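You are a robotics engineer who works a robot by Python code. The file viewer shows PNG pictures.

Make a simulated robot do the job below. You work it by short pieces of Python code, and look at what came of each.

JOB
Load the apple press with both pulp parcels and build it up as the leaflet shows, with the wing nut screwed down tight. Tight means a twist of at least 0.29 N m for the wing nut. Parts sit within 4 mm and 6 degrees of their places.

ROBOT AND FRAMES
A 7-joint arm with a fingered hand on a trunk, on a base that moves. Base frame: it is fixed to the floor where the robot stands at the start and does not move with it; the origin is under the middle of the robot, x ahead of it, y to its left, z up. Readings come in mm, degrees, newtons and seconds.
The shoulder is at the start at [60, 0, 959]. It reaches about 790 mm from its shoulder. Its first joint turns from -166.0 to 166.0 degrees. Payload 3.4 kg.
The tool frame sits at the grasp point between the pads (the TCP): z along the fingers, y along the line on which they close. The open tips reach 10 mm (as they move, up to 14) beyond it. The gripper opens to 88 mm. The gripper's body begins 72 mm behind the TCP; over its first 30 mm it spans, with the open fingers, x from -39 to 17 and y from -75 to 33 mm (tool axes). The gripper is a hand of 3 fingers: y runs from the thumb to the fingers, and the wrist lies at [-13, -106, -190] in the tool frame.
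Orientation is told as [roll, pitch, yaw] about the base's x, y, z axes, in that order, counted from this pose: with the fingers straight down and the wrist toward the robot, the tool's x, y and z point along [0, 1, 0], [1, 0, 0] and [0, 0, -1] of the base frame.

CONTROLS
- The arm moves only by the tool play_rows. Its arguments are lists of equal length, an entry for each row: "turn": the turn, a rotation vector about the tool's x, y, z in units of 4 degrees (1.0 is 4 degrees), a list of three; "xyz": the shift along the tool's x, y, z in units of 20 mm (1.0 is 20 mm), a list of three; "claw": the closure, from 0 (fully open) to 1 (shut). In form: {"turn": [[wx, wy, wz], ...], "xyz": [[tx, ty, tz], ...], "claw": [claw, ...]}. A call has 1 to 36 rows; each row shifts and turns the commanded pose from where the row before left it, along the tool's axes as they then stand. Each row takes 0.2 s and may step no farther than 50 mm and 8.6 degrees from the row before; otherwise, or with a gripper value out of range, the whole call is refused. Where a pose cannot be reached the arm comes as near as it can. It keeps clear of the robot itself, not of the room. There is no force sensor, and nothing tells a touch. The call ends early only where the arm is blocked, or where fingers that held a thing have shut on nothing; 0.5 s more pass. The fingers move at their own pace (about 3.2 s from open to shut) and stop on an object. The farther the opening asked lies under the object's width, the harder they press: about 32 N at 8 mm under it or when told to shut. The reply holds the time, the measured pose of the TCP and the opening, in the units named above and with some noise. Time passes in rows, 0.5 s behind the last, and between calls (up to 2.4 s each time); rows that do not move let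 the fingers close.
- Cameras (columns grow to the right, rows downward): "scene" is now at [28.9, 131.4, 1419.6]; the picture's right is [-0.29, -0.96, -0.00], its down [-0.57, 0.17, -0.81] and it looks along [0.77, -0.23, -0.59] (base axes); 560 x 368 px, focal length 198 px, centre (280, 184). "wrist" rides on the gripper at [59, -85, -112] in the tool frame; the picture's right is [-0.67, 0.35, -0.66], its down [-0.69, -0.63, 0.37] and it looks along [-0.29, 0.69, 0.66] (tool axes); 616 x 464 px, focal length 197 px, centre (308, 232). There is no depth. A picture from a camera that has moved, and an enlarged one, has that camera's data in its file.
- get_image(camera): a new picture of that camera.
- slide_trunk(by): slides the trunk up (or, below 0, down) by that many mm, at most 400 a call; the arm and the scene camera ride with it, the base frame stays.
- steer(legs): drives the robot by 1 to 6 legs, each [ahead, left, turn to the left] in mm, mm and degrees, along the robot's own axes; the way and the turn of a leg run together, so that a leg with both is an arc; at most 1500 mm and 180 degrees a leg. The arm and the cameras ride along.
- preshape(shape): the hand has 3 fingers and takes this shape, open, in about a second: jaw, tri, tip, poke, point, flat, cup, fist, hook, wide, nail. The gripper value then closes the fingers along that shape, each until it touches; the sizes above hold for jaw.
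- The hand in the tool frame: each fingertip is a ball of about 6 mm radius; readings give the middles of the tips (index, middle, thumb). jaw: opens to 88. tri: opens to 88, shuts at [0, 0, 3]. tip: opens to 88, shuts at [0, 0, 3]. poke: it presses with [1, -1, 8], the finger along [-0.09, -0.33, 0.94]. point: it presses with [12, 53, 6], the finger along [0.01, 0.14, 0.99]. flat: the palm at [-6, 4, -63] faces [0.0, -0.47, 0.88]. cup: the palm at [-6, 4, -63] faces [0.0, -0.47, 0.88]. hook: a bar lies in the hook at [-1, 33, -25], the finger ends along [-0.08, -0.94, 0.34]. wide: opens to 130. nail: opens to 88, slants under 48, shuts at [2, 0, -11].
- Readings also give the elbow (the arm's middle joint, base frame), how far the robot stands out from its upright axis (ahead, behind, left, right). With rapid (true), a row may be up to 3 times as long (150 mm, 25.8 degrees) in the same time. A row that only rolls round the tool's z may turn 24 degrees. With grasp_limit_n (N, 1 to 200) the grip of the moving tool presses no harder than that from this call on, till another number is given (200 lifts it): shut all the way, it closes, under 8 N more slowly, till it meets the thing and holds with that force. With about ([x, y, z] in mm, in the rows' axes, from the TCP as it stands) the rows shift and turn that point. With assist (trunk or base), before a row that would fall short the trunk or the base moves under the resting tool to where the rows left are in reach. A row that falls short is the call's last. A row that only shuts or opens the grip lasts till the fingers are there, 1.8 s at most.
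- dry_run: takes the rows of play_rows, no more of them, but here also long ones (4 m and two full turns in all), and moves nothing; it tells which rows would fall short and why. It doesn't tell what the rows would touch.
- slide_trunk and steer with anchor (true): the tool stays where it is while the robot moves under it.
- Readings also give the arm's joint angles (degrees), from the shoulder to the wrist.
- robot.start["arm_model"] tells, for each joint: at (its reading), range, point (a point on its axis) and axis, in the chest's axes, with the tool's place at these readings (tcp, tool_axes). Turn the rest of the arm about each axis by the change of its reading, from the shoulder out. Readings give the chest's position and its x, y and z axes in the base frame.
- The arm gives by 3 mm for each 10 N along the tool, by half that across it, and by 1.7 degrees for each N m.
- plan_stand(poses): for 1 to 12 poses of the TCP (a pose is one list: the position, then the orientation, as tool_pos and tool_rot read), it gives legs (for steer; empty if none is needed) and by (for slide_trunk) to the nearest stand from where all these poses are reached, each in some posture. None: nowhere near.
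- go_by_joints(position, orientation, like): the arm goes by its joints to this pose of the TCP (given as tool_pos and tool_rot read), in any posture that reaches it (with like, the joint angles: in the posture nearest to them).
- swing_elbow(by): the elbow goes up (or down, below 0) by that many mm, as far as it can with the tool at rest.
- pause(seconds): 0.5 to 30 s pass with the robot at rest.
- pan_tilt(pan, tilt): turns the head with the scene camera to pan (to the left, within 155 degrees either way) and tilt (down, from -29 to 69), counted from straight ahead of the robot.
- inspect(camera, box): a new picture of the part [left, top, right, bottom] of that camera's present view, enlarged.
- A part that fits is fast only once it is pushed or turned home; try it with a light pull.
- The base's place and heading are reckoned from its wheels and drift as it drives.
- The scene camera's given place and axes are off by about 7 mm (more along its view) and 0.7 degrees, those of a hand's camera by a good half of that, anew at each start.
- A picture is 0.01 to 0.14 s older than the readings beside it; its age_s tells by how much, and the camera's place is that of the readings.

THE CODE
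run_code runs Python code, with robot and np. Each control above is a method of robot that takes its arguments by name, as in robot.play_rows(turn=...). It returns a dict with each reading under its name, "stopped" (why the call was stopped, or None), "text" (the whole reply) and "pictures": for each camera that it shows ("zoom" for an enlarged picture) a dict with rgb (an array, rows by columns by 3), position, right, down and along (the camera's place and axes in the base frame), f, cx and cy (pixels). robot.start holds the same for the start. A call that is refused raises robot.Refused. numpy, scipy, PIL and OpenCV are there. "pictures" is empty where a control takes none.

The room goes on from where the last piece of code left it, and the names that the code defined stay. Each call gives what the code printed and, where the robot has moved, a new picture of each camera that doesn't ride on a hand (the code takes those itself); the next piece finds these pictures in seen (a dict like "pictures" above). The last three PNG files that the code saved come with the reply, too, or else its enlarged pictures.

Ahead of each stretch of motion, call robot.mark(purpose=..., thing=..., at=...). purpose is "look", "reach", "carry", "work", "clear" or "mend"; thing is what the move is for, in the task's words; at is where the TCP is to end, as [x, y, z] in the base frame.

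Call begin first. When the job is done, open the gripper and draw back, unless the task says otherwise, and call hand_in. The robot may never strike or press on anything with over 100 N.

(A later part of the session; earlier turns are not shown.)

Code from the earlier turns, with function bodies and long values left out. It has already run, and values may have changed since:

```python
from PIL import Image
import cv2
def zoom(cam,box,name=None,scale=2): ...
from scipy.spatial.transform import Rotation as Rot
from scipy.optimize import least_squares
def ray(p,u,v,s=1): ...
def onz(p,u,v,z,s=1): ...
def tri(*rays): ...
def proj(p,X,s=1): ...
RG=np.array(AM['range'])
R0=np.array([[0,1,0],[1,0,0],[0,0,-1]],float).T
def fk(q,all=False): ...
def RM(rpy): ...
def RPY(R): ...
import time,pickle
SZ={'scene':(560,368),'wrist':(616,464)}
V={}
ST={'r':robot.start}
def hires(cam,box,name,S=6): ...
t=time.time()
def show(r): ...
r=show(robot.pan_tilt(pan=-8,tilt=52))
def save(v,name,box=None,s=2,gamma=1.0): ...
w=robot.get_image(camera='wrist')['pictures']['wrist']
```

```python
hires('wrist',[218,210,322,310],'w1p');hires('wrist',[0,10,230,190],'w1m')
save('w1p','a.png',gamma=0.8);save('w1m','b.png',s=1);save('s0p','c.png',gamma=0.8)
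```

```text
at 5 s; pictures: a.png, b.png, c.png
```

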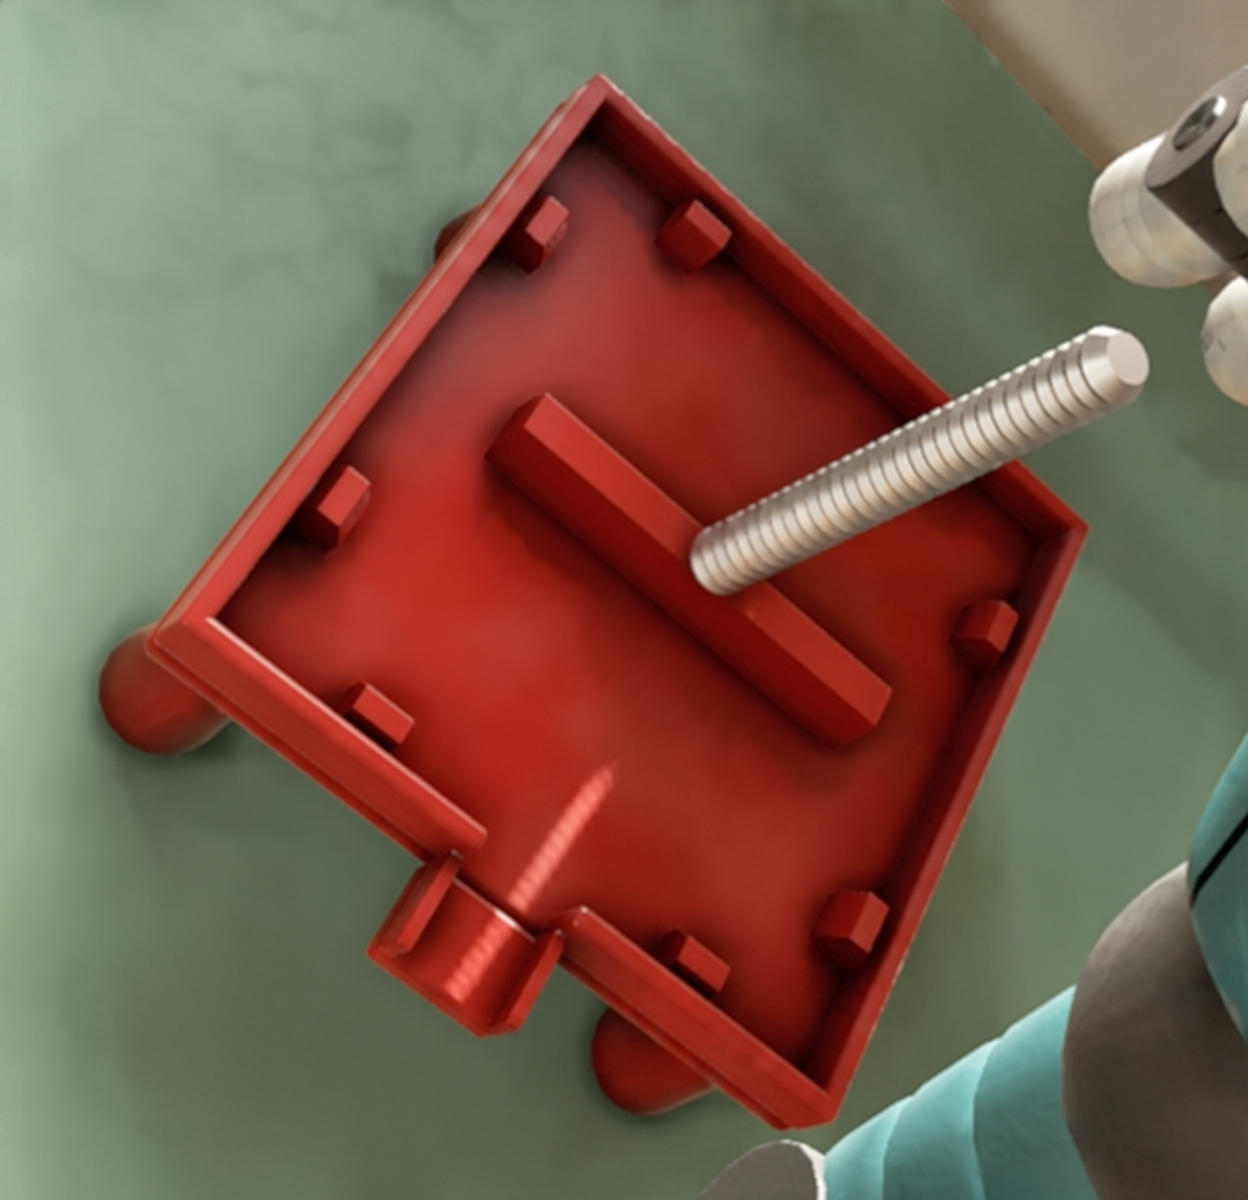

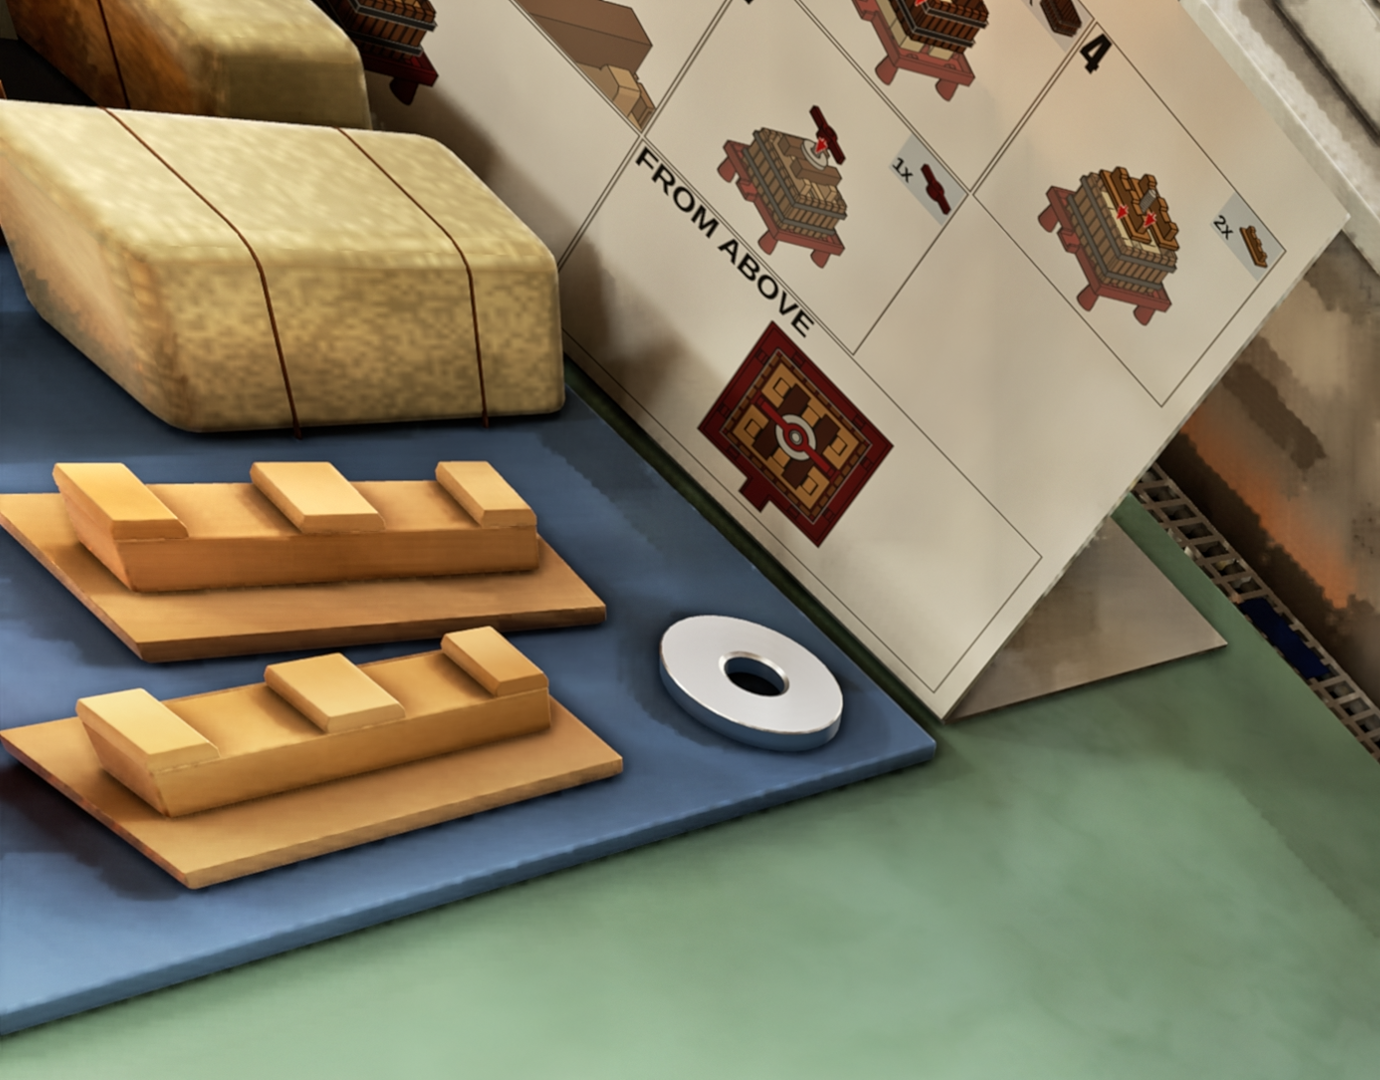

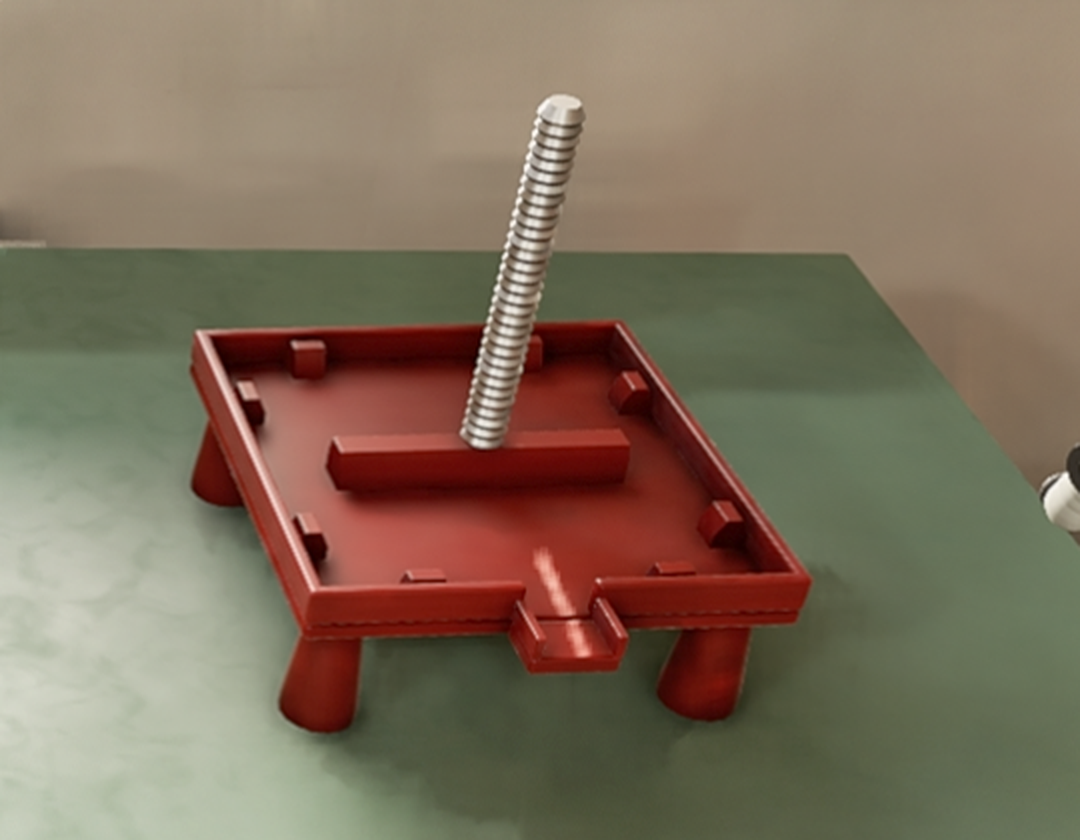

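```python
save('s0m','a.png');save('w0m','b.png',s=1);save('s1m','c.png',(0,0,840,480))
```

```text
at 5 s; pictures: a.png, b.png, c.png
```

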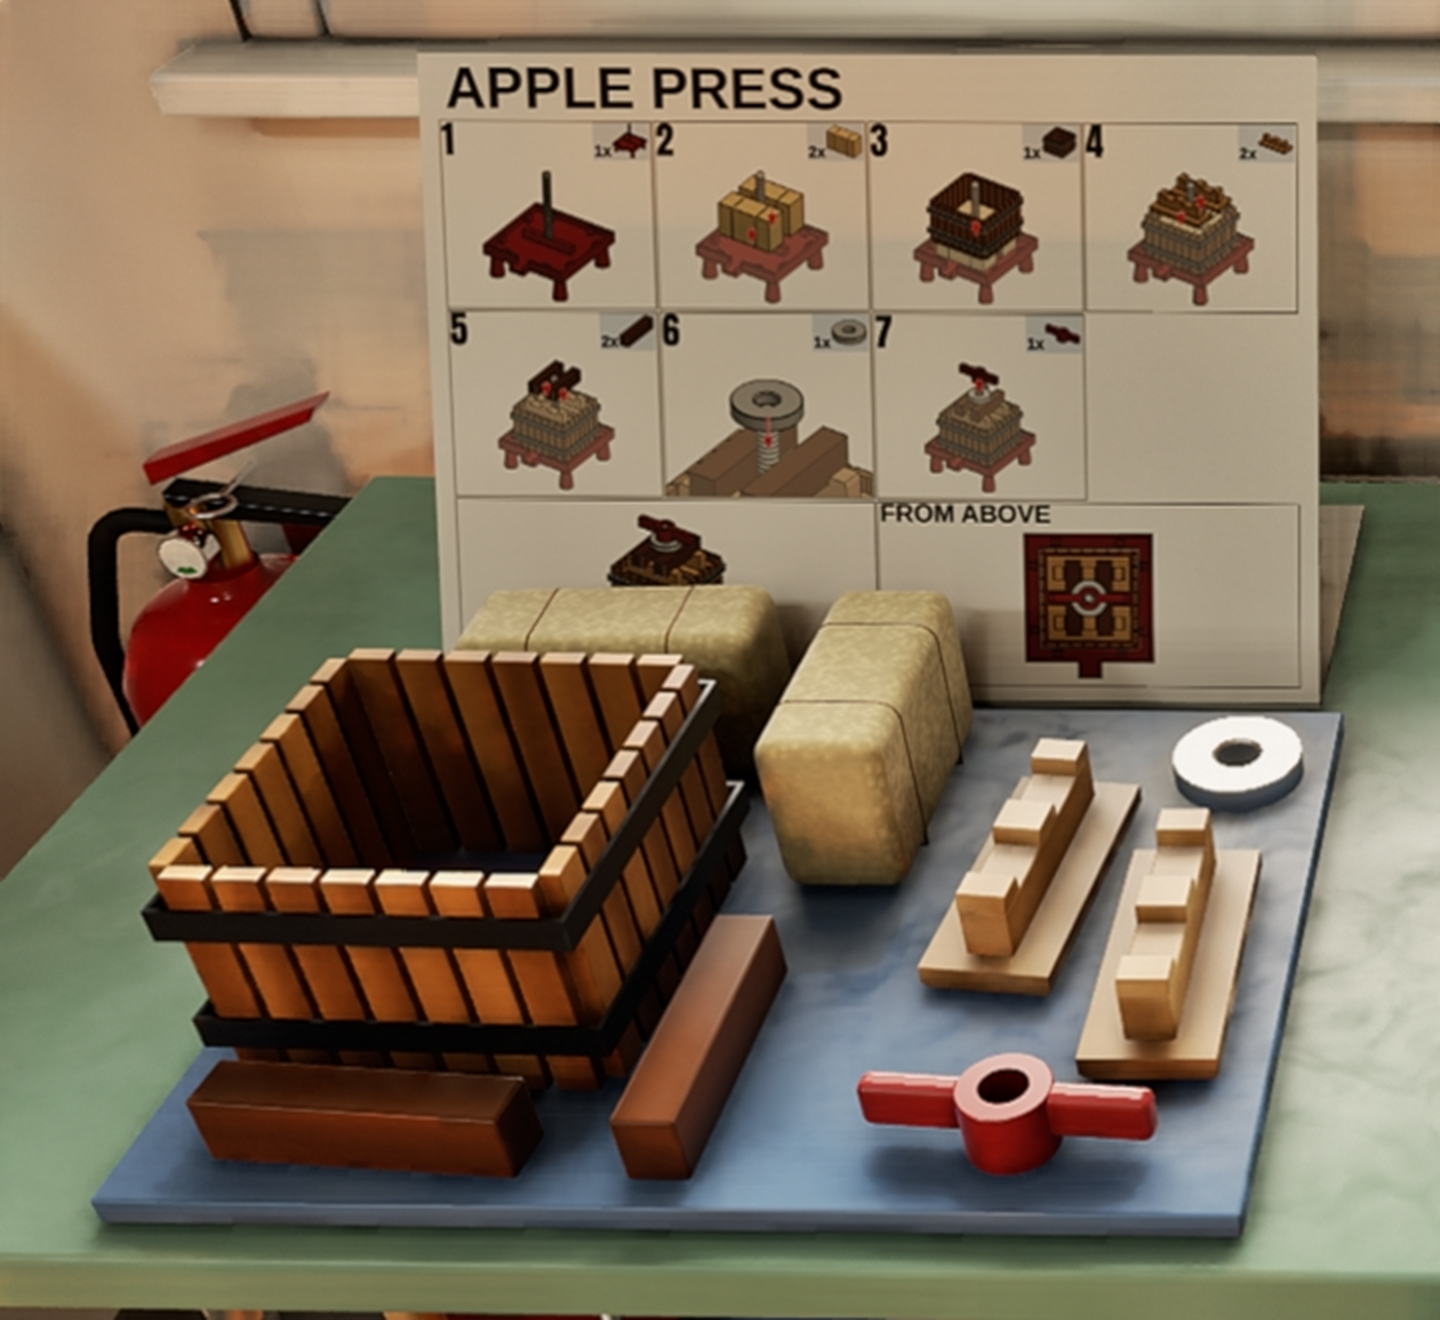

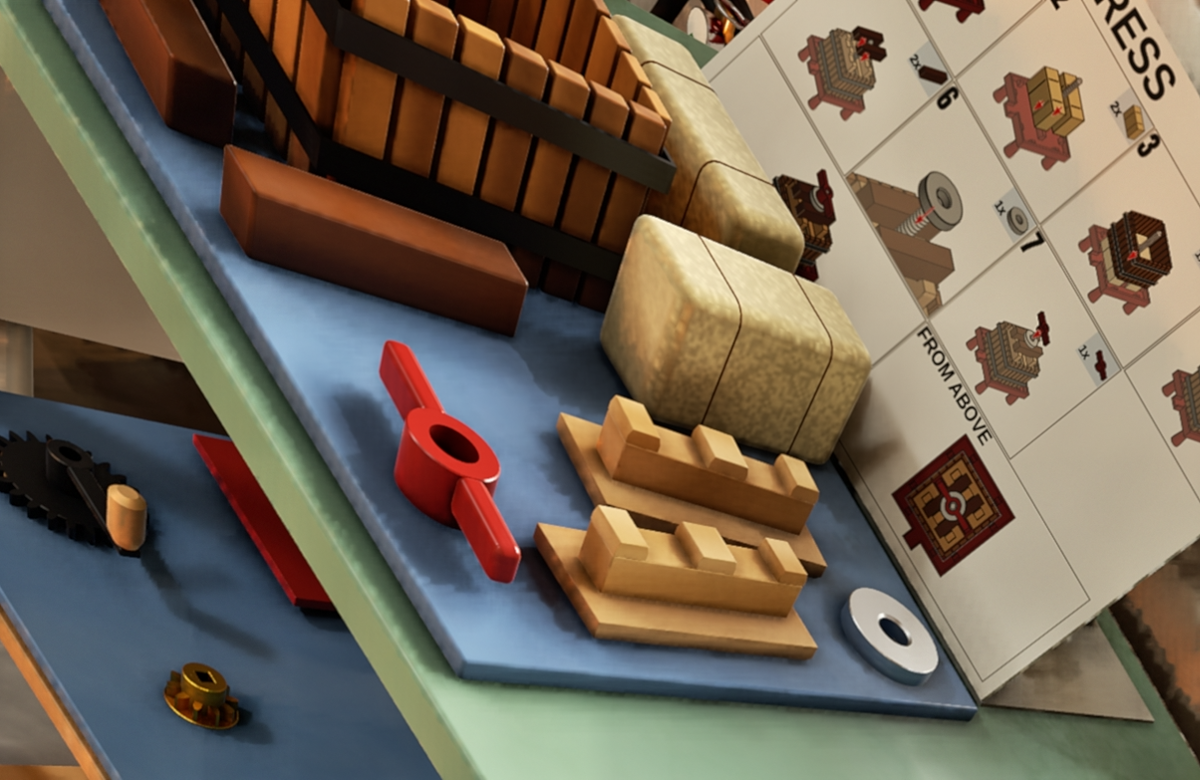

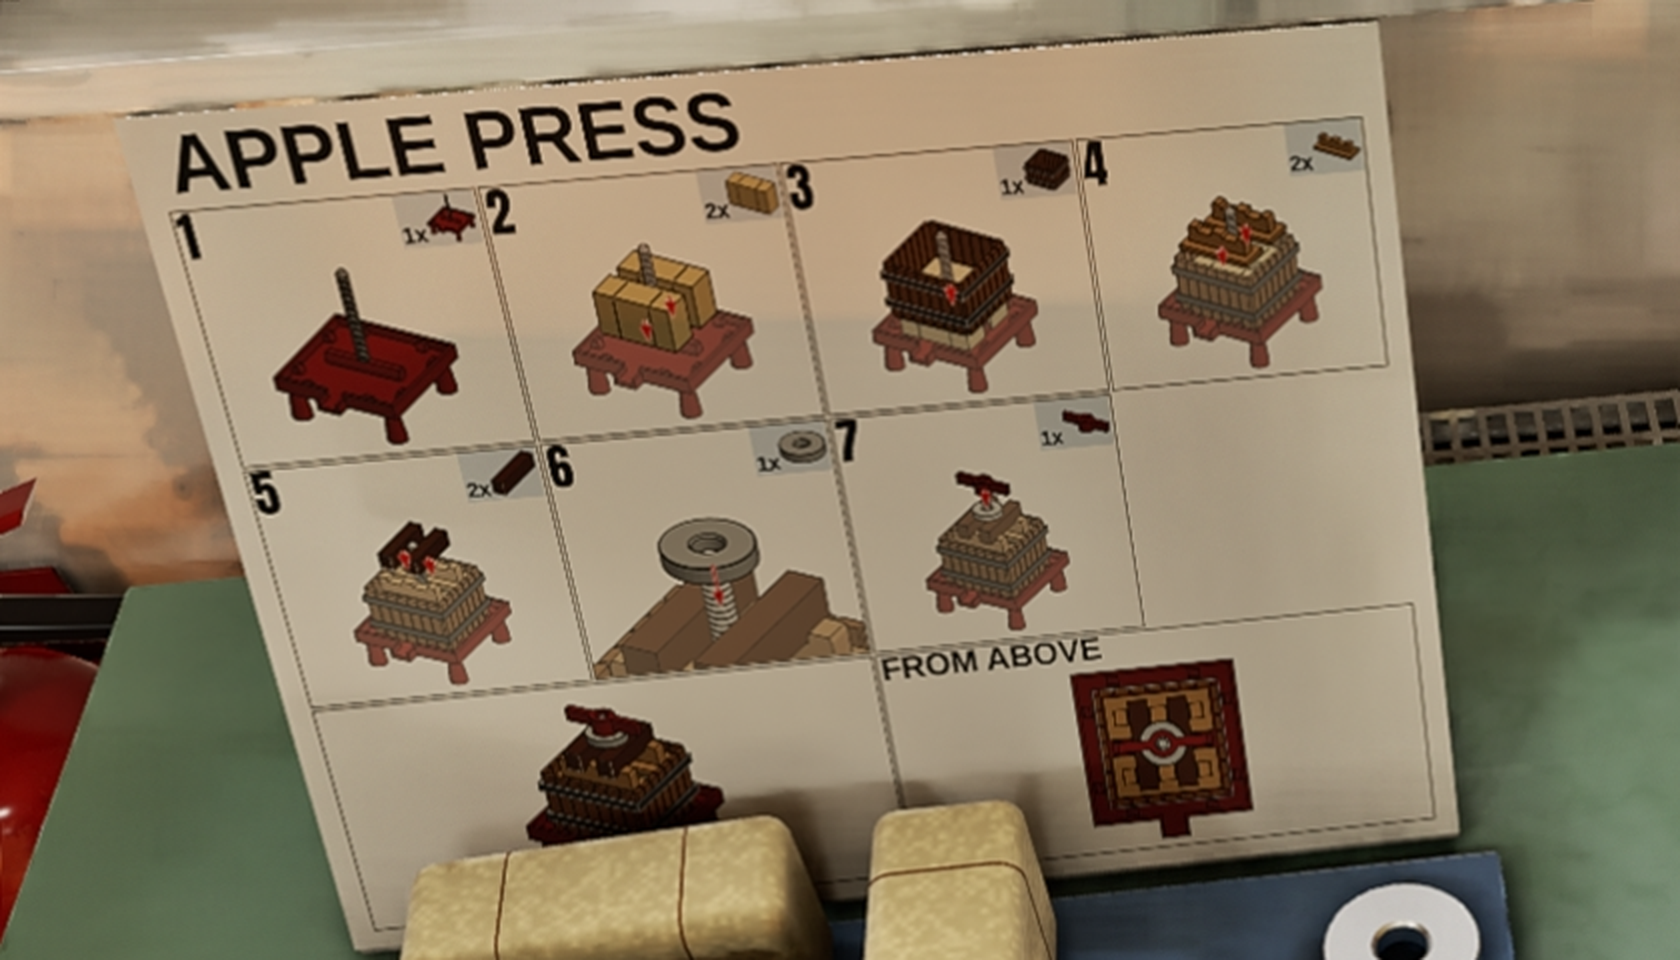

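```python
OBS={}
def add(view,s,off,**k):
    for n,(u,v) in k.items(): OBS[(view,n)]=(u/s+off[0],v/s+off[1])
add('s0m',2,(0,0),LTR=(1317,57),LTL=(417,54),L4tr=(1298,124),L4br=(1297,312),L7br=(1086,500),LAtr=(1299,504),LAbr=(1301,687),Atl=(1023,533),Atr=(1153,534),Abr=(1154,662),Abl=(1026,661),Ac=(1089,598),washer=(1238,753),nut=(1004,1086),matbr=(1343,713),matfr=(1244,1217),matfl=(92,1201),b1fl=(918,968),b1fr=(1050,978),b1br=(1140,786),b2fl=(1076,1057),b2fr=(1218,1061),b2br=(1261,851),b2bl=(1135,849),k2fl=(610,1121),k2fr=(675,1122),k2br=(773,916),k2bl=(716,915),k1fl=(187,1104),k1bl=(220,1062),k1br=(524,1076),k1fr=(497,1120))
add('s1m',2,(0,360),washer=(1402,224),nut=(1302,812),matbr=(1497,131),matfr=(1609,924),matfl=(184,1116),b1fl=(1118,615),b1fr=(1285,611),b1br=(1300,290),b2fl=(1357,732),b2fr=(1526,708),b2br=(1478,375),b2bl=(1324,394),k2fl=(835,945),k2fr=(917,936),k2br=(930,586),k2bl=(859,594),k1fl=(278,994),k1bl=(300,919),k1br=(703,891),k1fr=(690,966))
add('s1m',2,(0,0),LTR=(1378,21),LTL=(117,118),L4tr=(1361,117),L4br=(1387,365),L7br=(1144,626),LAtr=(1413,603),LAbr=(1435,817),Atl=(1070,675),Atr=(1233,659),Abr=(1253,809),Abl=(1094,826),Ac=(1163,743))
add('w0m',1,(0,0),washer=(895,631),nut=(455,443),matbr=(977,709),matfr=(465,662),L7br=(1010,458),LAtr=(1089,599),LAbr=(979,682),Atl=(966,433),Atr=(1015,517),Abr=(941,577),Abl=(892,494),Ac=(953,505),b1fl=(561,412),b1br=(827,565),b2fl=(538,523),b2fr=(600,622),b2br=(817,648),k2fl=(226,145),k2br=(528,284))
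add('w1m',1,(0,0),washer=(755,674),matbr=(936,741),LTR=(1349,216),L4tr=(1285,251),L4br=(1163,406),L7br=(854,353),LAtr=(1042,557),LAbr=(934,692),Atl=(772,320),Atr=(894,447),Abr=(819,547),Abl=(697,427),Ac=(796,437),b1fr=(139,643),b1br=(606,606),b2fr=(188,874),b2br=(623,759))
add('s0p',2,(0,0),Pbl=(196,330),Pbr=(621,321),Pfr=(812,579),Pfl=(311,593),top=(563,103),Rbl=(336,437),Rfl=(339,452),Rbr=(622,429),Rfr=(629,444),Tbr=(848,254))
add('s1p',2,(0,0),Pbl=(188,321),Pfr=(956,630),Pfl=(434,718),top=(753,123),Rbl=(390,476),Rfl=(405,500),Rbr=(697,427),Rfr=(714,448),Tbr=(777,51))
add('w1p',2,(0,0),Pbl=(601,73),Pbr=(1088,527),Pfr=(834,1120),Pfl=(187,620),top=(1128,360),Rbl=(548,393),Rfl=(523,427),Rbr=(892,690),Rfr=(874,727))
STAND={'0':0}   # view number -> stand (default 1 = reference)
import re
def grp(n): return re.match(r'[sw]\d+',n).group(0)
def stand_of(n): return STAND.get(grp(n)[1:],1)
CAL=dict(scene=np.zeros(6),wrist=np.zeros(6),st={},g={})
def corr(n,cal=None):
    cal=cal or CAL
    v=V[n];m=cal[v['cam']]+cal['g'].get(grp(n),0)
    R=np.stack([v['right'],v['down'],v['along']],1);U,_,Wt=np.linalg.svd(R);R=U@Wt
    p=v['position']+R@m[:3];R=R@Rot.from_rotvec(np.radians(m[3:])).as_matrix()
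    s=cal['st'].get(stand_of(n))
    if s is not None:
        c=np.array(list(v['st']['robot x, y, heading'][:2])+[0]);Rz=Rot.from_euler('z',s[2],degrees=True).as_matrix()
        p=Rz@(p-c)+c+[s[0],s[1],0];R=Rz@R
    o=dict(v);o.update(position=p,right=R[:,0],down=R[:,1],along=R[:,2]);return o
LEVEL=[['matbr','matfr','matfl'],['Pbl','Pbr','Pfr','Pfl'],['Rbl','Rfl','Rbr','Rfr'],['b1fl','b1fr','b1br','b2fl','b2fr','b2br','b2bl'],['k2fl','k2fr','k2br','k2bl','k1fl','k1fr','k1br','k1bl']]
P={}
EXTRA=[]
def BA(verbose=True):
    from collections import Counter
    cnt=Counter(n for _,n in OBS);names=[n for n in cnt if cnt[n]>1]
    views=sorted({v for v,_ in OBS});gs=sorted({grp(v) for v in views});sts=sorted({stand_of(v) for v in views}-{1})
    idx={n:i for i,n in enumerate(names)}
    X0=[P[n] if n in P else tri(*[ray(corr(v),*OBS[(v,m)]) for v,m in OBS if m==n])[0] for n in names]
    byv={v:([idx[n] for vv,n in OBS if vv==v and n in idx],np.array([OBS[(vv,n)] for vv,n in OBS if vv==v and n in idx])) for v in views}
    def un(x):
        cal=dict(scene=x[:6],wrist=x[6:12],st={},g={});k=12
        for s in sts: cal['st'][s]=x[k:k+3];k+=3
        for g in gs: cal['g'][g]=x[k:k+6];k+=6
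        return cal,x[k:].reshape(-1,3)
    def res(x):
        cal,X=un(x);o=[]
        for v in views:
            i,uv=byv[v]
            if len(i):
                c=corr(v);d=(X[i]-c['position'])@c['along'];sg=np.sqrt(0.8**2+(0.25*c['f']/d)**2)
                e=((proj(c,X[i])-uv)/sg[:,None]).ravel();o.append(np.sign(e)*np.sqrt(2*4*(np.sqrt(1+e*e/4)-1)))
        o.append(cal['scene']/[5,5,8,.5,.5,.5]);o.append(cal['wrist']/[3,3,4,.3,.3,.3])
        for s in sts:o.append(cal['st'][s]/[6,6,.6])
        for g in gs:o.append(cal['g'][g]/[.4,.4,.4,.06,.06,.06])
        for L in LEVEL:
            z=X[[idx[n] for n in L if n in idx],2];o.append((z-z.mean())/0.3)
        for f in EXTRA:o.append(f(cal,lambda n:X[idx[n]]))
        return np.concatenate(o)
    x0=np.concatenate([CAL['scene'],CAL['wrist']]+[CAL['st'].get(s,np.zeros(3)) for s in sts]+[CAL['g'].get(g,np.zeros(6)) for g in gs]+X0)
    sol=least_squares(res,x0,method='lm')
    cal,X=un(sol.x);CAL.update(cal);P.update(zip(names,X))
    sd=np.sqrt(np.diag(np.linalg.inv(sol.jac.T@sol.jac)));csd,Xs=un(sd)
    with np.printoptions(precision=2):
        print('cost',round(sol.cost,1),len(sol.fun)-len(x0));print('scene',cal['scene'],csd['scene']);print('wrist',cal['wrist'],csd['wrist']);print(cal['st'])
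    for v in views:
        i,uv=byv[v]
        if len(i):
            e=np.linalg.norm(proj(corr(v),X[i])-uv,axis=1);print(v,round(float(np.sqrt((e**2).mean())),2),[(names[j],round(float(k),1)) for j,k in zip(i,e) if k>3],end='; ')
    print()
    if verbose:
        for n in names: print(n,P[n],Xs[idx[n]])
EXTRA.append(lambda cal,X:(X('top')[:2]-sum(X(n) for n in['Rbl','Rfl','Rbr','Rfr'])[:2]/4)/0.3)
BA()
```

```text
cost 1216.5 158
scene [0. 0. 0. 0. 0. 0.] [5.  5.  8.  0.5 0.5 0.5]
wrist [0. 0. 0. 0. 0. 0.] [3.  3.  4.  0.3 0.3 0.3]
{0: array([0., 0., 0.])}
s0m 1.87 [('matfl', 3.2), ('b1br', 3.3), ('k1fl', 3.2)]; s0p 3.78 [('Pbr', 10.0)]; s1m 3.25 [('matbr', 3.4), ('matfr', 4.3), ('b1fl', 3.1), ('b1br', 3.8), ('b2fl', 3.6), ('k2fl', 3.8), ('k2br', 4.1), ('LTR', 4.8), ('L4tr', 5.4), ('L4br', 5.1), ('L7br', 4.8), ('LAtr', 3.4), ('Atl', 4.6), ('Atr', 4.3), ('Abr', 3.6), ('Abl', 4.0), ('Ac', 4.0)]; s1p 3.31 [('Pbl', 4.8), ('Pfr', 4.7), ('Pfl', 3.8), ('top', 3.8)]; w0m 14.19 [('washer', 13.8), ('nut', 14.0), ('matbr', 10.6), ('matfr', 8.0), ('L7br', 14.9), ('LAtr', 12.3), ('LAbr', 8.9), ('Atl', 16.3), ('Atr', 13.9), ('Abr', 13.9), ('Abl', 15.9), ('Ac', 14.6), ('b1fl', 16.0), ('b1br', 13.1), ('b2fl', 11.2), ('b2fr', 14.1), ('b2br', 12.1), ('k2fl', 20.9), ('k2br', 19.0)]; w1m 5.23 [('washer', 4.5), ('LTR', 4.4), ('L4tr', 3.7), ('L4br', 3.0), ('L7br', 7.9), ('Atl', 7.5), ('Atr', 4.3), ('Abr', 5.1), ('Abl', 7.6), ('Ac', 5.8), ('b1fr', 8.8), ('b2fr', 6.4)]; w1p 16.57 [('Pbl', 11.0), ('Pbr', 3.5), ('Pfr', 21.5), ('Pfl', 14.9), ('top', 21.3), ('Rbl', 13.4), ('Rfl', 15.9), ('Rbr', 17.8), ('Rfr', 21.2)]; 
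LTR [1115.5  -46.2 1031.7] [1.5 0.4 0.7]
LTL [1246.2  360.7 1028. ] [4.4 0.9 2.1]
L4tr [1101.7  -32.  1006.1] [1.4 0.4 0.8]
L4br [1059.6  -18.1  930.7] [1.3 0.4 0.9]
L7br [1046.9   92.6  854.2] [1.  0.4 0.8]
LAtr [1013.9   -4.1  852.9] [1.  0.3 0.8]
LAbr [970.1   9.8 778.8] [1.  0.4 1. ]
Atl [1047.8  124.1  840.6] [0.9 0.4 0.8]
Atr [1028.4   65.2  840.6] [1.  0.4 0.8]
Abr [998.2  75.  788.4] [0.9 0.4 0.9]
Abl [1017.   133.8  788.6] [0.9 0.4 0.9]
Ac [1022.7   99.5  814.7] [0.9 0.4 0.9]
washer [906.2  49.3 792.9] [0.8 0.4 0.9]
nut [695.8 166.9 815.2] [0.8 0.4 0.7]
matbr [940.7  -5.4 782.3] [0.8 0.3 0.7]
matfr [636.7  92.5 782.7] [0.6 0.4 0.7]
matfl [763.4 493.3 782.6] [0.8 0.6 0.8]
b1fl [794.4 195.1 796.8] [0.9 0.4 0.4]
b1fr [771.7 146.8 797. ] [0.5 0.4 0.4]
b1br [892.8  94.  796.7] [0.6 0.3 0.4]
b2fl [722.6 140.3 797. ] [0.7 0.4 0.4]
b2fr [704.8  90.3 797.2] [0.4 0.3 0.4]
b2br [829.6  51.2 796.8] [0.5 0.3 0.4]
b2bl [844.  103.4 796.9] [0.7 0.5 0.4]
k2fl [717.8 304.5 814.5] [0.7 0.4 0.5]
k2fr [708.4 282.3 814.4] [0.7 0.4 0.5]
k2br [821.4 246.6 814.2] [0.9 0.4 0.5]
k2bl [826.  269.  814.3] [0.7 0.5 0.5]
k1fl [770.8 452.7 814.3] [0.7 0.6 0.5]
k1bl [791.3 444.4 814.3] [0.7 0.5 0.5]
k1br [749.1 335.8 814.4] [0.7 0.5 0.5]
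k1fr [728.1 343.9 814.4] [0.7 0.5 0.5]
Pbl [ 843.7 -379.   850.4] [1.1 0.7 0.9]
Pbr [ 786.  -571.5  850.6] [1.2 1.  0.9]
Pfr [ 603.5 -519.7  850.6] [0.7 0.8 0.9]
Pfl [ 652.8 -328.4  850.6] [0.6 0.5 0.9]
top [ 726.6 -451.5 1008.3] [0.6 0.6 0.7]
Rbl [ 747.2 -393.5  849.2] [0.8 0.6 0.8]
Rfl [ 736.1 -389.3  849.2] [0.7 0.6 0.8]
Rbr [ 716.6 -513.4  849.2] [0.8 0.8 0.8]
Rfr [ 706.  -509.7  849.2] [0.7 0.8 0.8]
Tbr [ 934.6 -834.9  762.9] [2.8 4.1 2.9]
at 5 s; pictures: none, as the robot has not moved
```

```python
def BA(verbose=True):
    from collections import Counter
    cnt=Counter(n for _,n in OBS);names=[n for n in cnt if cnt[n]>1]
    views=sorted({v for v,_ in OBS});gs=sorted({grp(v) for v in views});sts=sorted({stand_of(v) for v in views}-{1})
    idx={n:i for i,n in enumerate(names)}
    X0=[P[n] if n in P else tri(*[ray(corr(v),*OBS[(v,m)]) for v,m in OBS if m==n])[0] for n in names]
    byv={v:([idx[n] for vv,n in OBS if vv==v and n in idx],np.array([OBS[(vv,n)] for vv,n in OBS if vv==v and n in idx])) for v in views}
    def un(x):
        cal=dict(scene=x[:6],wrist=x[6:12],st={},g={});k=12
        for s in sts: cal['st'][s]=x[k:k+3];k+=3
        for g in gs: cal['g'][g]=x[k:k+6];k+=6
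        return cal,x[k:].reshape(-1,3)
    def res(x):
        cal,X=un(x);o=[]
        for v in views:
            i,uv=byv[v]
            if len(i):
                c=corr(v,cal);d=(X[i]-c['position'])@c['along'];sg=np.sqrt(0.8**2+(0.25*c['f']/d)**2)
                e=((proj(c,X[i])-uv)/sg[:,None]).ravel();o.append(np.sign(e)*np.sqrt(2*4*(np.sqrt(1+e*e/4)-1)))
        o.append(cal['scene']/[5,5,8,.5,.5,.5]);o.append(cal['wrist']/[3,3,4,.3,.3,.3])
        for s in sts:o.append(cal['st'][s]/[6,6,.6])
        for g in gs:o.append(cal['g'][g]/[.4,.4,.4,.06,.06,.06])
        for L in LEVEL:
            z=X[[idx[n] for n in L if n in idx],2];o.append((z-z.mean())/0.3)
        for f in EXTRA:o.append(f(cal,lambda n:X[idx[n]]))
        return np.concatenate(o)
    x0=np.concatenate([CAL['scene'],CAL['wrist']]+[CAL['st'].get(s,np.zeros(3)) for s in sts]+[CAL['g'].get(g,np.zeros(6)) for g in gs]+X0)
    sol=least_squares(res,x0,x_scale='jac',max_nfev=15,ftol=1e-5)
    cal,X=un(sol.x);CAL.update(scene=cal['scene'],wrist=cal['wrist']);CAL['st'].update(cal['st']);CAL['g'].update(cal['g']);P.update(zip(names,X))
    sd=np.sqrt(np.diag(np.linalg.inv(sol.jac.T@sol.jac)));csd,Xs=un(sd)
    with np.printoptions(precision=2):
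        print('cost',round(sol.cost,1),len(sol.fun)-len(x0));print('scene',cal['scene'],csd['scene']);print('wrist',cal['wrist'],csd['wrist']);print(cal['st'])
    for v in views:
        i,uv=byv[v]
        if len(i):
            e=np.linalg.norm(proj(corr(v),X[i])-uv,axis=1);print(v,round(float(np.sqrt((e**2).mean())),2),[(names[j],round(float(k),1)) for j,k in zip(i,e) if k>3],end='; ')
    print()
    if verbose:
        for n in (names if verbose is True else verbose): print(n,P[n],Xs[idx[n]])
t=time.time();BA();print(time.time()-t)
```

```text
cost 35.0 158
scene [-1.31 -0.27 -3.07  0.2   0.64  0.82] [3.68 2.7  3.68 0.13 0.18 0.16]
wrist [ 0.98  0.13  0.68  0.1   0.2  -0.33] [2.25 2.57 3.07 0.16 0.14 0.16]
{0: array([-1.48,  0.32,  0.26])}
s0m 0.63 []; s0p 0.73 []; s1m 0.47 []; s1p 0.58 []; w0m 0.93 [('LAbr', 3.0)]; w1m 0.54 []; w1p 0.59 []; 
LTR [1094.6  -52.3 1042.8] [6.7 3.6 4.7]
LTL [1227.9  343.8 1043.7] [9.3 6.1 5.3]
L4tr [1081.5  -38.2 1017.4] [6.6 3.6 4.8]
L4br [1042.1  -24.5  942.8] [6.2 3.6 5.4]
L7br [1032.    84.8  867.6] [6.1 4.  5.9]
LAtr [998.8 -10.2 866. ] [5.8 3.6 5.9]
LAbr [958.3   3.9 790.9] [5.4 3.6 6.5]
Atl [1033.6  115.6  853.8] [6.1 4.2 6. ]
Atr [1013.9   57.8  853.7] [5.9 3.9 6. ]
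Abr [985.9  67.6 801.3] [5.7 3.9 6.5]
Abl [1005.   125.4  801.6] [5.8 4.2 6.5]
Ac [1009.4   91.6  827.7] [5.9 4.1 6.2]
washer [897.7  43.  803.4] [4.9 3.6 6.4]
nut [693.7 163.  820.5] [3.4 4.  6. ]
matbr [932.1 -10.7 791.1] [5.1 3.5 6.4]
matfr [631.4  90.1 791.1] [3.  3.6 6.3]
matfl [766.2 485.9 791.1] [4.3 6.7 6.4]
b1fl [791.5 189.9 803.7] [4.  4.4 6.2]
b1fr [768.7 140.7 803.7] [3.9 4.  6.2]
b1br [886.4  88.  803.8] [4.7 3.8 6.3]
b2fl [718.7 136.2 803.8] [3.5 3.9 6.2]
b2fr [701.9  85.  803.7] [3.4 3.6 6.2]
b2br [824.2  45.8 803.6] [4.2 3.5 6.2]
b2bl [841.3  96.9 803.7] [4.4 3.8 6.2]
k2fl [716.3 299.3 821.5] [3.5 5.1 6. ]
k2fr [708.5 277.3 821.5] [3.5 4.9 6. ]
k2br [818.6 240.8 821.5] [4.2 4.7 6. ]
k2bl [825.8 262.3 821.5] [4.3 4.9 6. ]
k1fl [773.8 445.9 821.4] [4.1 6.3 6. ]
k1bl [794.  437.4 821.5] [4.3 6.2 6. ]
k1br [750.1 329.9 821.6] [3.8 5.3 6. ]
k1fr [729.3 338.3 821.5] [3.7 5.4 6. ]
Pbl [ 835.6 -382.9  855. ] [4.6 4.  5.9]
Pbr [ 783.9 -572.7  854.9] [4.5 5.4 5.9]
Pfr [ 594.2 -522.8  854.9] [3.3 4.9 5.9]
Pfl [ 645.9 -332.5  855. ] [3.3 3.5 5.9]
top [ 715.2 -453.  1013.8] [3.8 4.4 4.6]
Rbl [ 737.  -395.4  856.7] [3.9 4.  5.9]
Rfl [ 725.4 -391.6  856.8] [3.8 4.  5.9]
Rbr [ 704.8 -514.3  856.8] [3.9 4.9 5.9]
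Rfr [ 693.4 -510.8  856.8] [3.8 4.8 5.9]
Tbr [ 910.1 -830.2  776.3] [6.4 8.5 7.4]
0.6461343765258789
at 5 s; pictures: none, as the robot has not moved
```

```python
SIL={}
def sil(name,view,s,off,pts): SIL.setdefault(name,[]).extend([(view,u/s+off[0],v/s+off[1]) for u,v in pts])
sil('p1','s1m',2,(0,360),[(900,88),(950,84),(1000,81),(1030,120),(1045,165),(1056,230),(1055,350),(1053,450),(1020,481),(970,486),(930,491),(890,455),(870,410),(857,360),(862,260),(868,180),(874,115)])
sil('p1','s0m',2,(0,0),[(860,591),(920,591),(958,630),(970,690),(955,770),(925,835),(880,884),(810,883),(775,835),(760,775),(770,720),(800,665),(828,610)])
sil('p1','w1m',1,(0,0),[(50,104),(200,115),(400,132),(480,172),(530,222),(560,320),(564,380),(520,414),(400,422),(220,432),(130,395),(50,325),(560,406),(175,428),(437,141)])
sil('p1','w0m',1,(0,0),[(680,226),(760,260),(820,286),(850,320),(858,390),(838,440),(620,380),(608,305),(625,252)])
sil('p2','s1m',2,(0,360),[(450,140),(600,120),(750,97),(795,130),(820,180),(832,240),(828,290),(408,185),(401,235),(415,280)])
sil('p2','s0m',2,(0,0),[(520,589),(620,587),(740,585),(775,620),(786,660),(470,622),(455,645)])
sil('p2','w1m',1,(0,0),[(335,22),(364,80),(369,120),(20,42),(80,92)])
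sil('p2','w0m',1,(0,0),[(660,35),(715,95),(760,165),(795,220)])
def Rz(a): return Rot.from_euler('z',a,degrees=True).as_matrix()
def raybox(O,D,c,R,h,r):
    o=(O-c)@R;d=D@R;t0=-(o*d).sum(1);lo=t0-150;hi=t0+150
    def f(t):
        q=np.abs(o+d*t[:,None])-(np.array(h)-r);return np.linalg.norm(np.maximum(q,0),axis=1)+np.minimum(q.max(1),0)-r
    for _ in range(60):
        a=lo+(hi-lo)*.382;b=lo+(hi-lo)*.618;m=f(a)<f(b);hi=np.where(m,b,hi);lo=np.where(m,lo,a)
    return f((lo+hi)/2)
def rays_of(name):
    cs={v:corr(v) for v in {s[0] for s in SIL[name]}};rr=[ray(cs[v],u,w) for v,u,w in SIL[name]];return np.array([r[0] for r in rr]),np.array([r[1] for r in rr])
def fitparcels():
    A=rays_of('p1');B=rays_of('p2');zm=P['matbr'][2]
    def res(x):
        h=x[:3]/2
        return np.concatenate([raybox(*A,np.r_[x[4:6],zm+h[2]],Rz(x[6]),h,x[3]),raybox(*B,np.r_[x[7:9],zm+h[2]],Rz(x[9]),h,x[3])])
    s=least_squares(res,[125,52,72,9,925,195,-22,985,295,72],diff_step=1e-5,loss='soft_l1',f_scale=.6)
    print('dims,r',s.x[:4],'p1',s.x[4:7],'p2',s.x[7:],'rms',s.fun.std(),'zmat',zm);return s.x
PX=fitparcels()
d=(P['Pbl']+P['Pbr']-P['Pfl']-P['Pfr'])/2;print('press',np.degrees(np.arctan2(d[1],d[0])),np.linalg.norm(d))

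def cur():
    r=ST['r'];return np.array(r['tool_pos'],float),RM(r['tool_rot'])
def chest():
    r=ST['r'];A=np.array(r['chest axes']).T;U,_,Wt=np.linalg.svd(A);return np.array(r['chest position']),U@Wt
def ik(p,R,q,ch=None,it=40):
    c,A=ch or chest();p=A.T@(p-c);R=A.T@R;q=np.array(q,float)
    def e(q):
        pp,RR=fk(q);return np.r_[p-pp,200*Rot.from_matrix(R@RR.T).as_rotvec()]
    for _ in range(it):
        e0=e(q)
        if np.linalg.norm(e0)<.2:break
        J=np.stack([(e0-e(q+np.eye(7)[i]*.01))/.01 for i in range(7)],1)
        dq=J.T@np.linalg.solve(J@J.T+.05*np.eye(6),e0);dq*=min(1,10/np.abs(dq).max());q=np.clip(q+dq,RG[:,0],RG[:,1])
    return q,np.linalg.norm(e(q))
def path(wps,v=40,w=8,start=None,smooth=1):
    # wps: list of (p,R[,v]); returns poses, one per row
    p,R=start or cur();out=[(p,R)]
    for wp in wps:
        p1=np.array(wp[0],float);R1=wp[1] if wp[1] is not None else R;vv=wp[2] if len(wp)>2 else v
        rv=Rot.from_matrix(R.T@R1).as_rotvec()
        n=max(1,int(np.ceil(max(np.linalg.norm(p1-p)/vv,np.degrees(np.linalg.norm(rv))/w)-1e-6)))
        for i in range(1,n+1): out.append((p+(p1-p)*i/n,R@Rot.from_rotvec(rv*i/n).as_matrix()))
        p,R=p1,R1
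    return out
def rows(ps):
    T=[];X=[]
    for (p,R),(p1,R1) in zip(ps[:-1],ps[1:]):
        X.append((R.T@(p1-p)/20).tolist());T.append((np.degrees(Rot.from_matrix(R.T@R1).as_rotvec())/4).tolist())
    return T,X
ST['claw']=0.0
def go(wps,claw=None,v=40,w=8,dry=False,start=None,**kw):
    ps=path(wps,v,w,start);T,X=rows(ps)
    if claw is None: claw=ST['claw']
    C=list(claw) if hasattr(claw,'__len__') else [float(claw)]*len(T)
    C=(C+[C[-1]]*len(T))[:len(T)]
    if dry:
        q=ST['r']['joint angles']
        for p,R in ps: q,e=ik(p,R,q)
        print(len(T),'rows; my ik',q,round(e,1))
        print(robot.dry_run(turn=T[:36],xyz=X[:36],claw=C[:36])['text']);return
    for i in range(0,len(T),36):
        r=show(robot.play_rows(turn=T[i:i+36],xyz=X[i:i+36],claw=C[i:i+36],**kw))
        if r['stopped']: print(r['text']);break
    ST['claw']=C[-1];ST['cmd']=ps[-1]
    p,R=cur();print('err',p-ps[-1][0],np.degrees(Rot.from_matrix(R@ps[-1][1].T).as_rotvec()))
    return r
def G(yaw,lean=0,pitch=0):
    # lean>0: wrist leans to the tool's +x side; pitch>0: wrist leans toward the fingers' side (+y)
    return Rz(yaw)@Rot.from_euler('y',pitch,degrees=True).as_matrix()@Rot.from_euler('x',-lean,degrees=True).as_matrix()@R0
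print(G(0,20)@[0,0,-100],G(0,0,20)@[0,0,-100])
```

```text
dims,r [127.1  52.8  76.    9.2] p1 [924.  196.1 -18.8] p2 [997.9 296.1  74.6] rms 0.524012731099502 zmat 791.0836725836535
press -14.810714196301669 196.1868685091602
[ 0.  34.2 94. ] [34.2  0.  94. ]
at 5 s; pictures: none, as the robot has not moved
```

```python
add('s1m',2,(0,360),Bbr=(740,270),Bbl=(296,313),Bfl=(171,760),Hbr=(783,288),Hfr=(726,727),Hfl=(157,792),Brb=(762,287),Blf=(150,738))
add('s0m',2,(0,0),Bbr=(680,655),Bbl=(355,649),Bfl=(157,879),Hbr=(716,680),Hfr=(564,924),Hfl=(141,911),Brb=(695,665),Blf=(148,864))
add('w0m',1,(0,0),Hbr=(677,167))
add('w1p',2,(0,0),Rfl0=(485,456),Rfr0=(835,750));add('s1p',2,(0,0),Rfl0=(398,537),Rfr0=(705,484));add('s0p',2,(0,0),Rfl0=(336,491),Rfr0=(624,482))
LEVEL+= [['Bbr','Bbl','Bfl','Brb','Blf'],['Hbr','Hfr','Hfl']]
BA(['Bbr','Bbl','Bfl','Brb','Blf','Hbr','Hfr','Hfl','Rfl0','Rfr0'])
for n in ['Bbr','Brb','Hbr','Hfr']: print(n,Rz(PX[6]).T@(P[n]-np.r_[PX[4:6],0]))
hires('scene',[435,90,528,165],'s1h')
v=corr('s1h');im=cv2.resize(v['rgb'],None,fx=2,fy=2,interpolation=cv2.INTER_CUBIC);p,R=cur()
for y in range(-80,81,20):
    a,b=proj(v,[p+R@[5,y,-120],p+R@[5,y,20]],2).astype(int);cv2.line(im,tuple(map(int,a)),tuple(map(int,b)),(255,255,0),1);cv2.putText(im,str(y),tuple(map(int,b)),0,.6,(255,255,0),2)
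for z in range(-120,21,20):
    a,b=proj(v,[p+R@[5,-80,z],p+R@[5,80,z]],2).astype(int);cv2.line(im,tuple(map(int,a)),tuple(map(int,b)),(0,255,255),1);cv2.putText(im,str(z),tuple(map(int,b)),0,.6,(0,255,255),2)
for tp in ST['r']['fingertips']:
    a=proj(v,p+R@tp,2)[0];cv2.circle(im,tuple(map(int,a)),4,(255,0,0),-1)
Image.fromarray(im).save('a.png')
```

```text
cost 43.8 182
scene [-1.04 -0.59 -2.63  0.2   0.61  0.8 ] [3.67 2.66 3.66 0.12 0.18 0.16]
wrist [ 1.17 -0.15  1.24  0.09  0.21 -0.34] [2.24 2.56 3.04 0.16 0.14 0.16]
{0: array([-1.61,  0.22,  0.26])}
s0m 0.67 []; s0p 0.83 []; s1m 0.47 []; s1p 0.73 []; w0m 0.91 []; w1m 0.54 []; w1p 0.63 []; 
Bbr [910.3 259.4 892.1] [5.  4.9 5.6]
Bbl [956.  387.1 892. ] [5.5 5.9 5.6]
Bfl [814.7 438.4 892. ] [4.4 6.2 5.6]
Brb [900.7 254.4 892. ] [4.9 4.8 5.6]
Blf [824.4 442.8 892.1] [4.5 6.3 5.6]
Hbr [909.9 249.4 877.5] [4.9 4.8 5.6]
Hfr [764.8 302.6 877.4] [3.9 5.1 5.7]
Hfl [816.8 448.6 877.5] [4.5 6.3 5.7]
Rfl0 [ 722.3 -391.3  840.6] [3.8 4.  6.1]
Rfr0 [ 690.  -510.3  841.6] [3.8 4.9 6.2]
Bbr [-33.4  55.5 892.1]
Brb [-40.9  47.7 892. ]
Hbr [-30.6  46.  877.5]
Hfr [-185.1   49.6  877.4]
at 5 s; pictures: a.png
```

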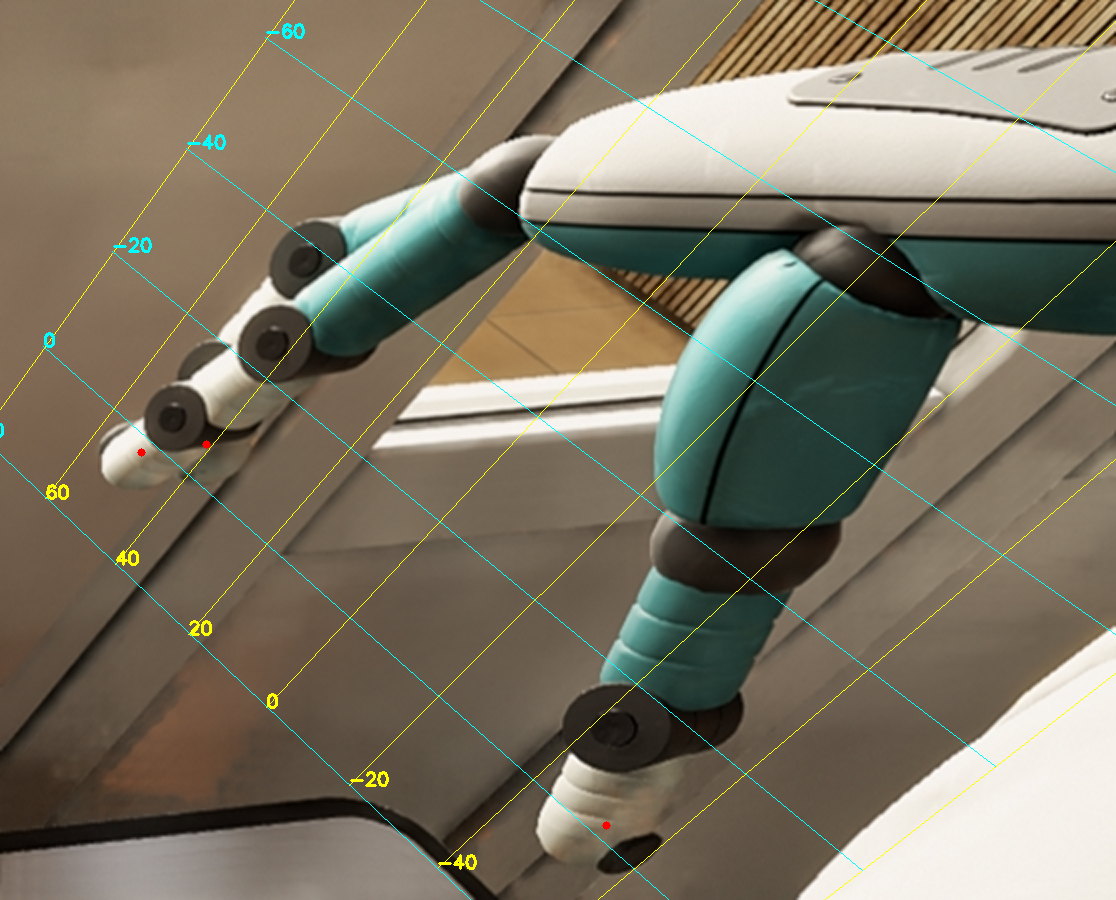

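```python
PX=fitparcels()
def dirv(a): return np.array([np.cos(np.radians(a)),np.sin(np.radians(a)),0])
Z=np.array([0,0,1.])
g1=np.r_[PX[4:6],P['matbr'][2]+PX[2]-17]-20*dirv(PX[6]);Rg1=G(PX[6]+90,25)
print(g1)
go([(g1+70*Z,Rg1)],claw=.27,dry=True)
PH=-14.8;C0=np.r_[P['top'][:2],0]
pl=C0+37*dirv(PH)+20*dirv(PH+90)+900*Z
go([(g1+70*Z,Rg1),(g1,None),(g1+110*Z,None),(pl+60*Z+100*dirv(PH+90),G(PH,25)),(pl,None)],claw=.27,dry=True,v=150,w=25)
```

```text
dims,r [127.1  52.8  75.9   9.1] p1 [924.9 195.9 -18.7] p2 [998.8 296.   74.6] rms 0.5265141544620224 zmat 790.583198379836
[906.  202.4 849.5]
18 rows; my ik [ -19.    31.6    9.7   97.2   53.1   22.3 -116.7] 0.1
every row is in reach
fingertips at the last pose, as now bent (base frame): [[921.0, 247.0, 915.0], [933.0, 244.0, 920.0], [893.0, 152.0, 918.0]]
12 rows; my ik [ 22.2  49.7 -23.1  73.9  59.   23.7 -90.1] 0.0
every row is in reach
fingertips at the last pose, as now bent (base frame): [[806.0, -455.0, 896.0], [804.0, -468.0, 901.0], [710.0, -434.0, 899.0]]
at 5 s; pictures: scene
```

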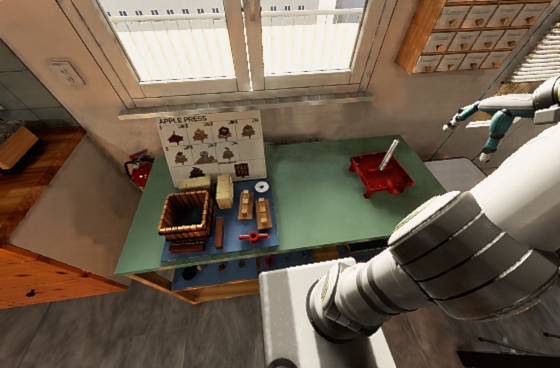

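```python
robot.mark(purpose='reach',thing='first pulp parcel',at=g1.tolist())
go([(g1+62*Z,Rg1)],claw=.27)
w=robot.get_image(camera='wrist')['pictures']['wrist'];save(w,'c.png')
```

```text
stopped: None | t 9.6 pos [908.2, 201.4, 910.3] rot [-25.0, 0.1, 71.0] w 64.3 
 q [-18.6, 33.1, 10.0, 96.7, 54.4, 21.5, -118.3] base [327.2, 71.7, -17.8] chest [326.1, 75.3, 1059.1] tips [[5.2, 38.0, 4.4], [-8.7, 37.8, 2.7], [0.1, -38.0, 1.0]]
err [ 2.2 -1.  -1.2] [-0.1  0.  -0.3]
at 10 s; pictures: scene, c.png
```

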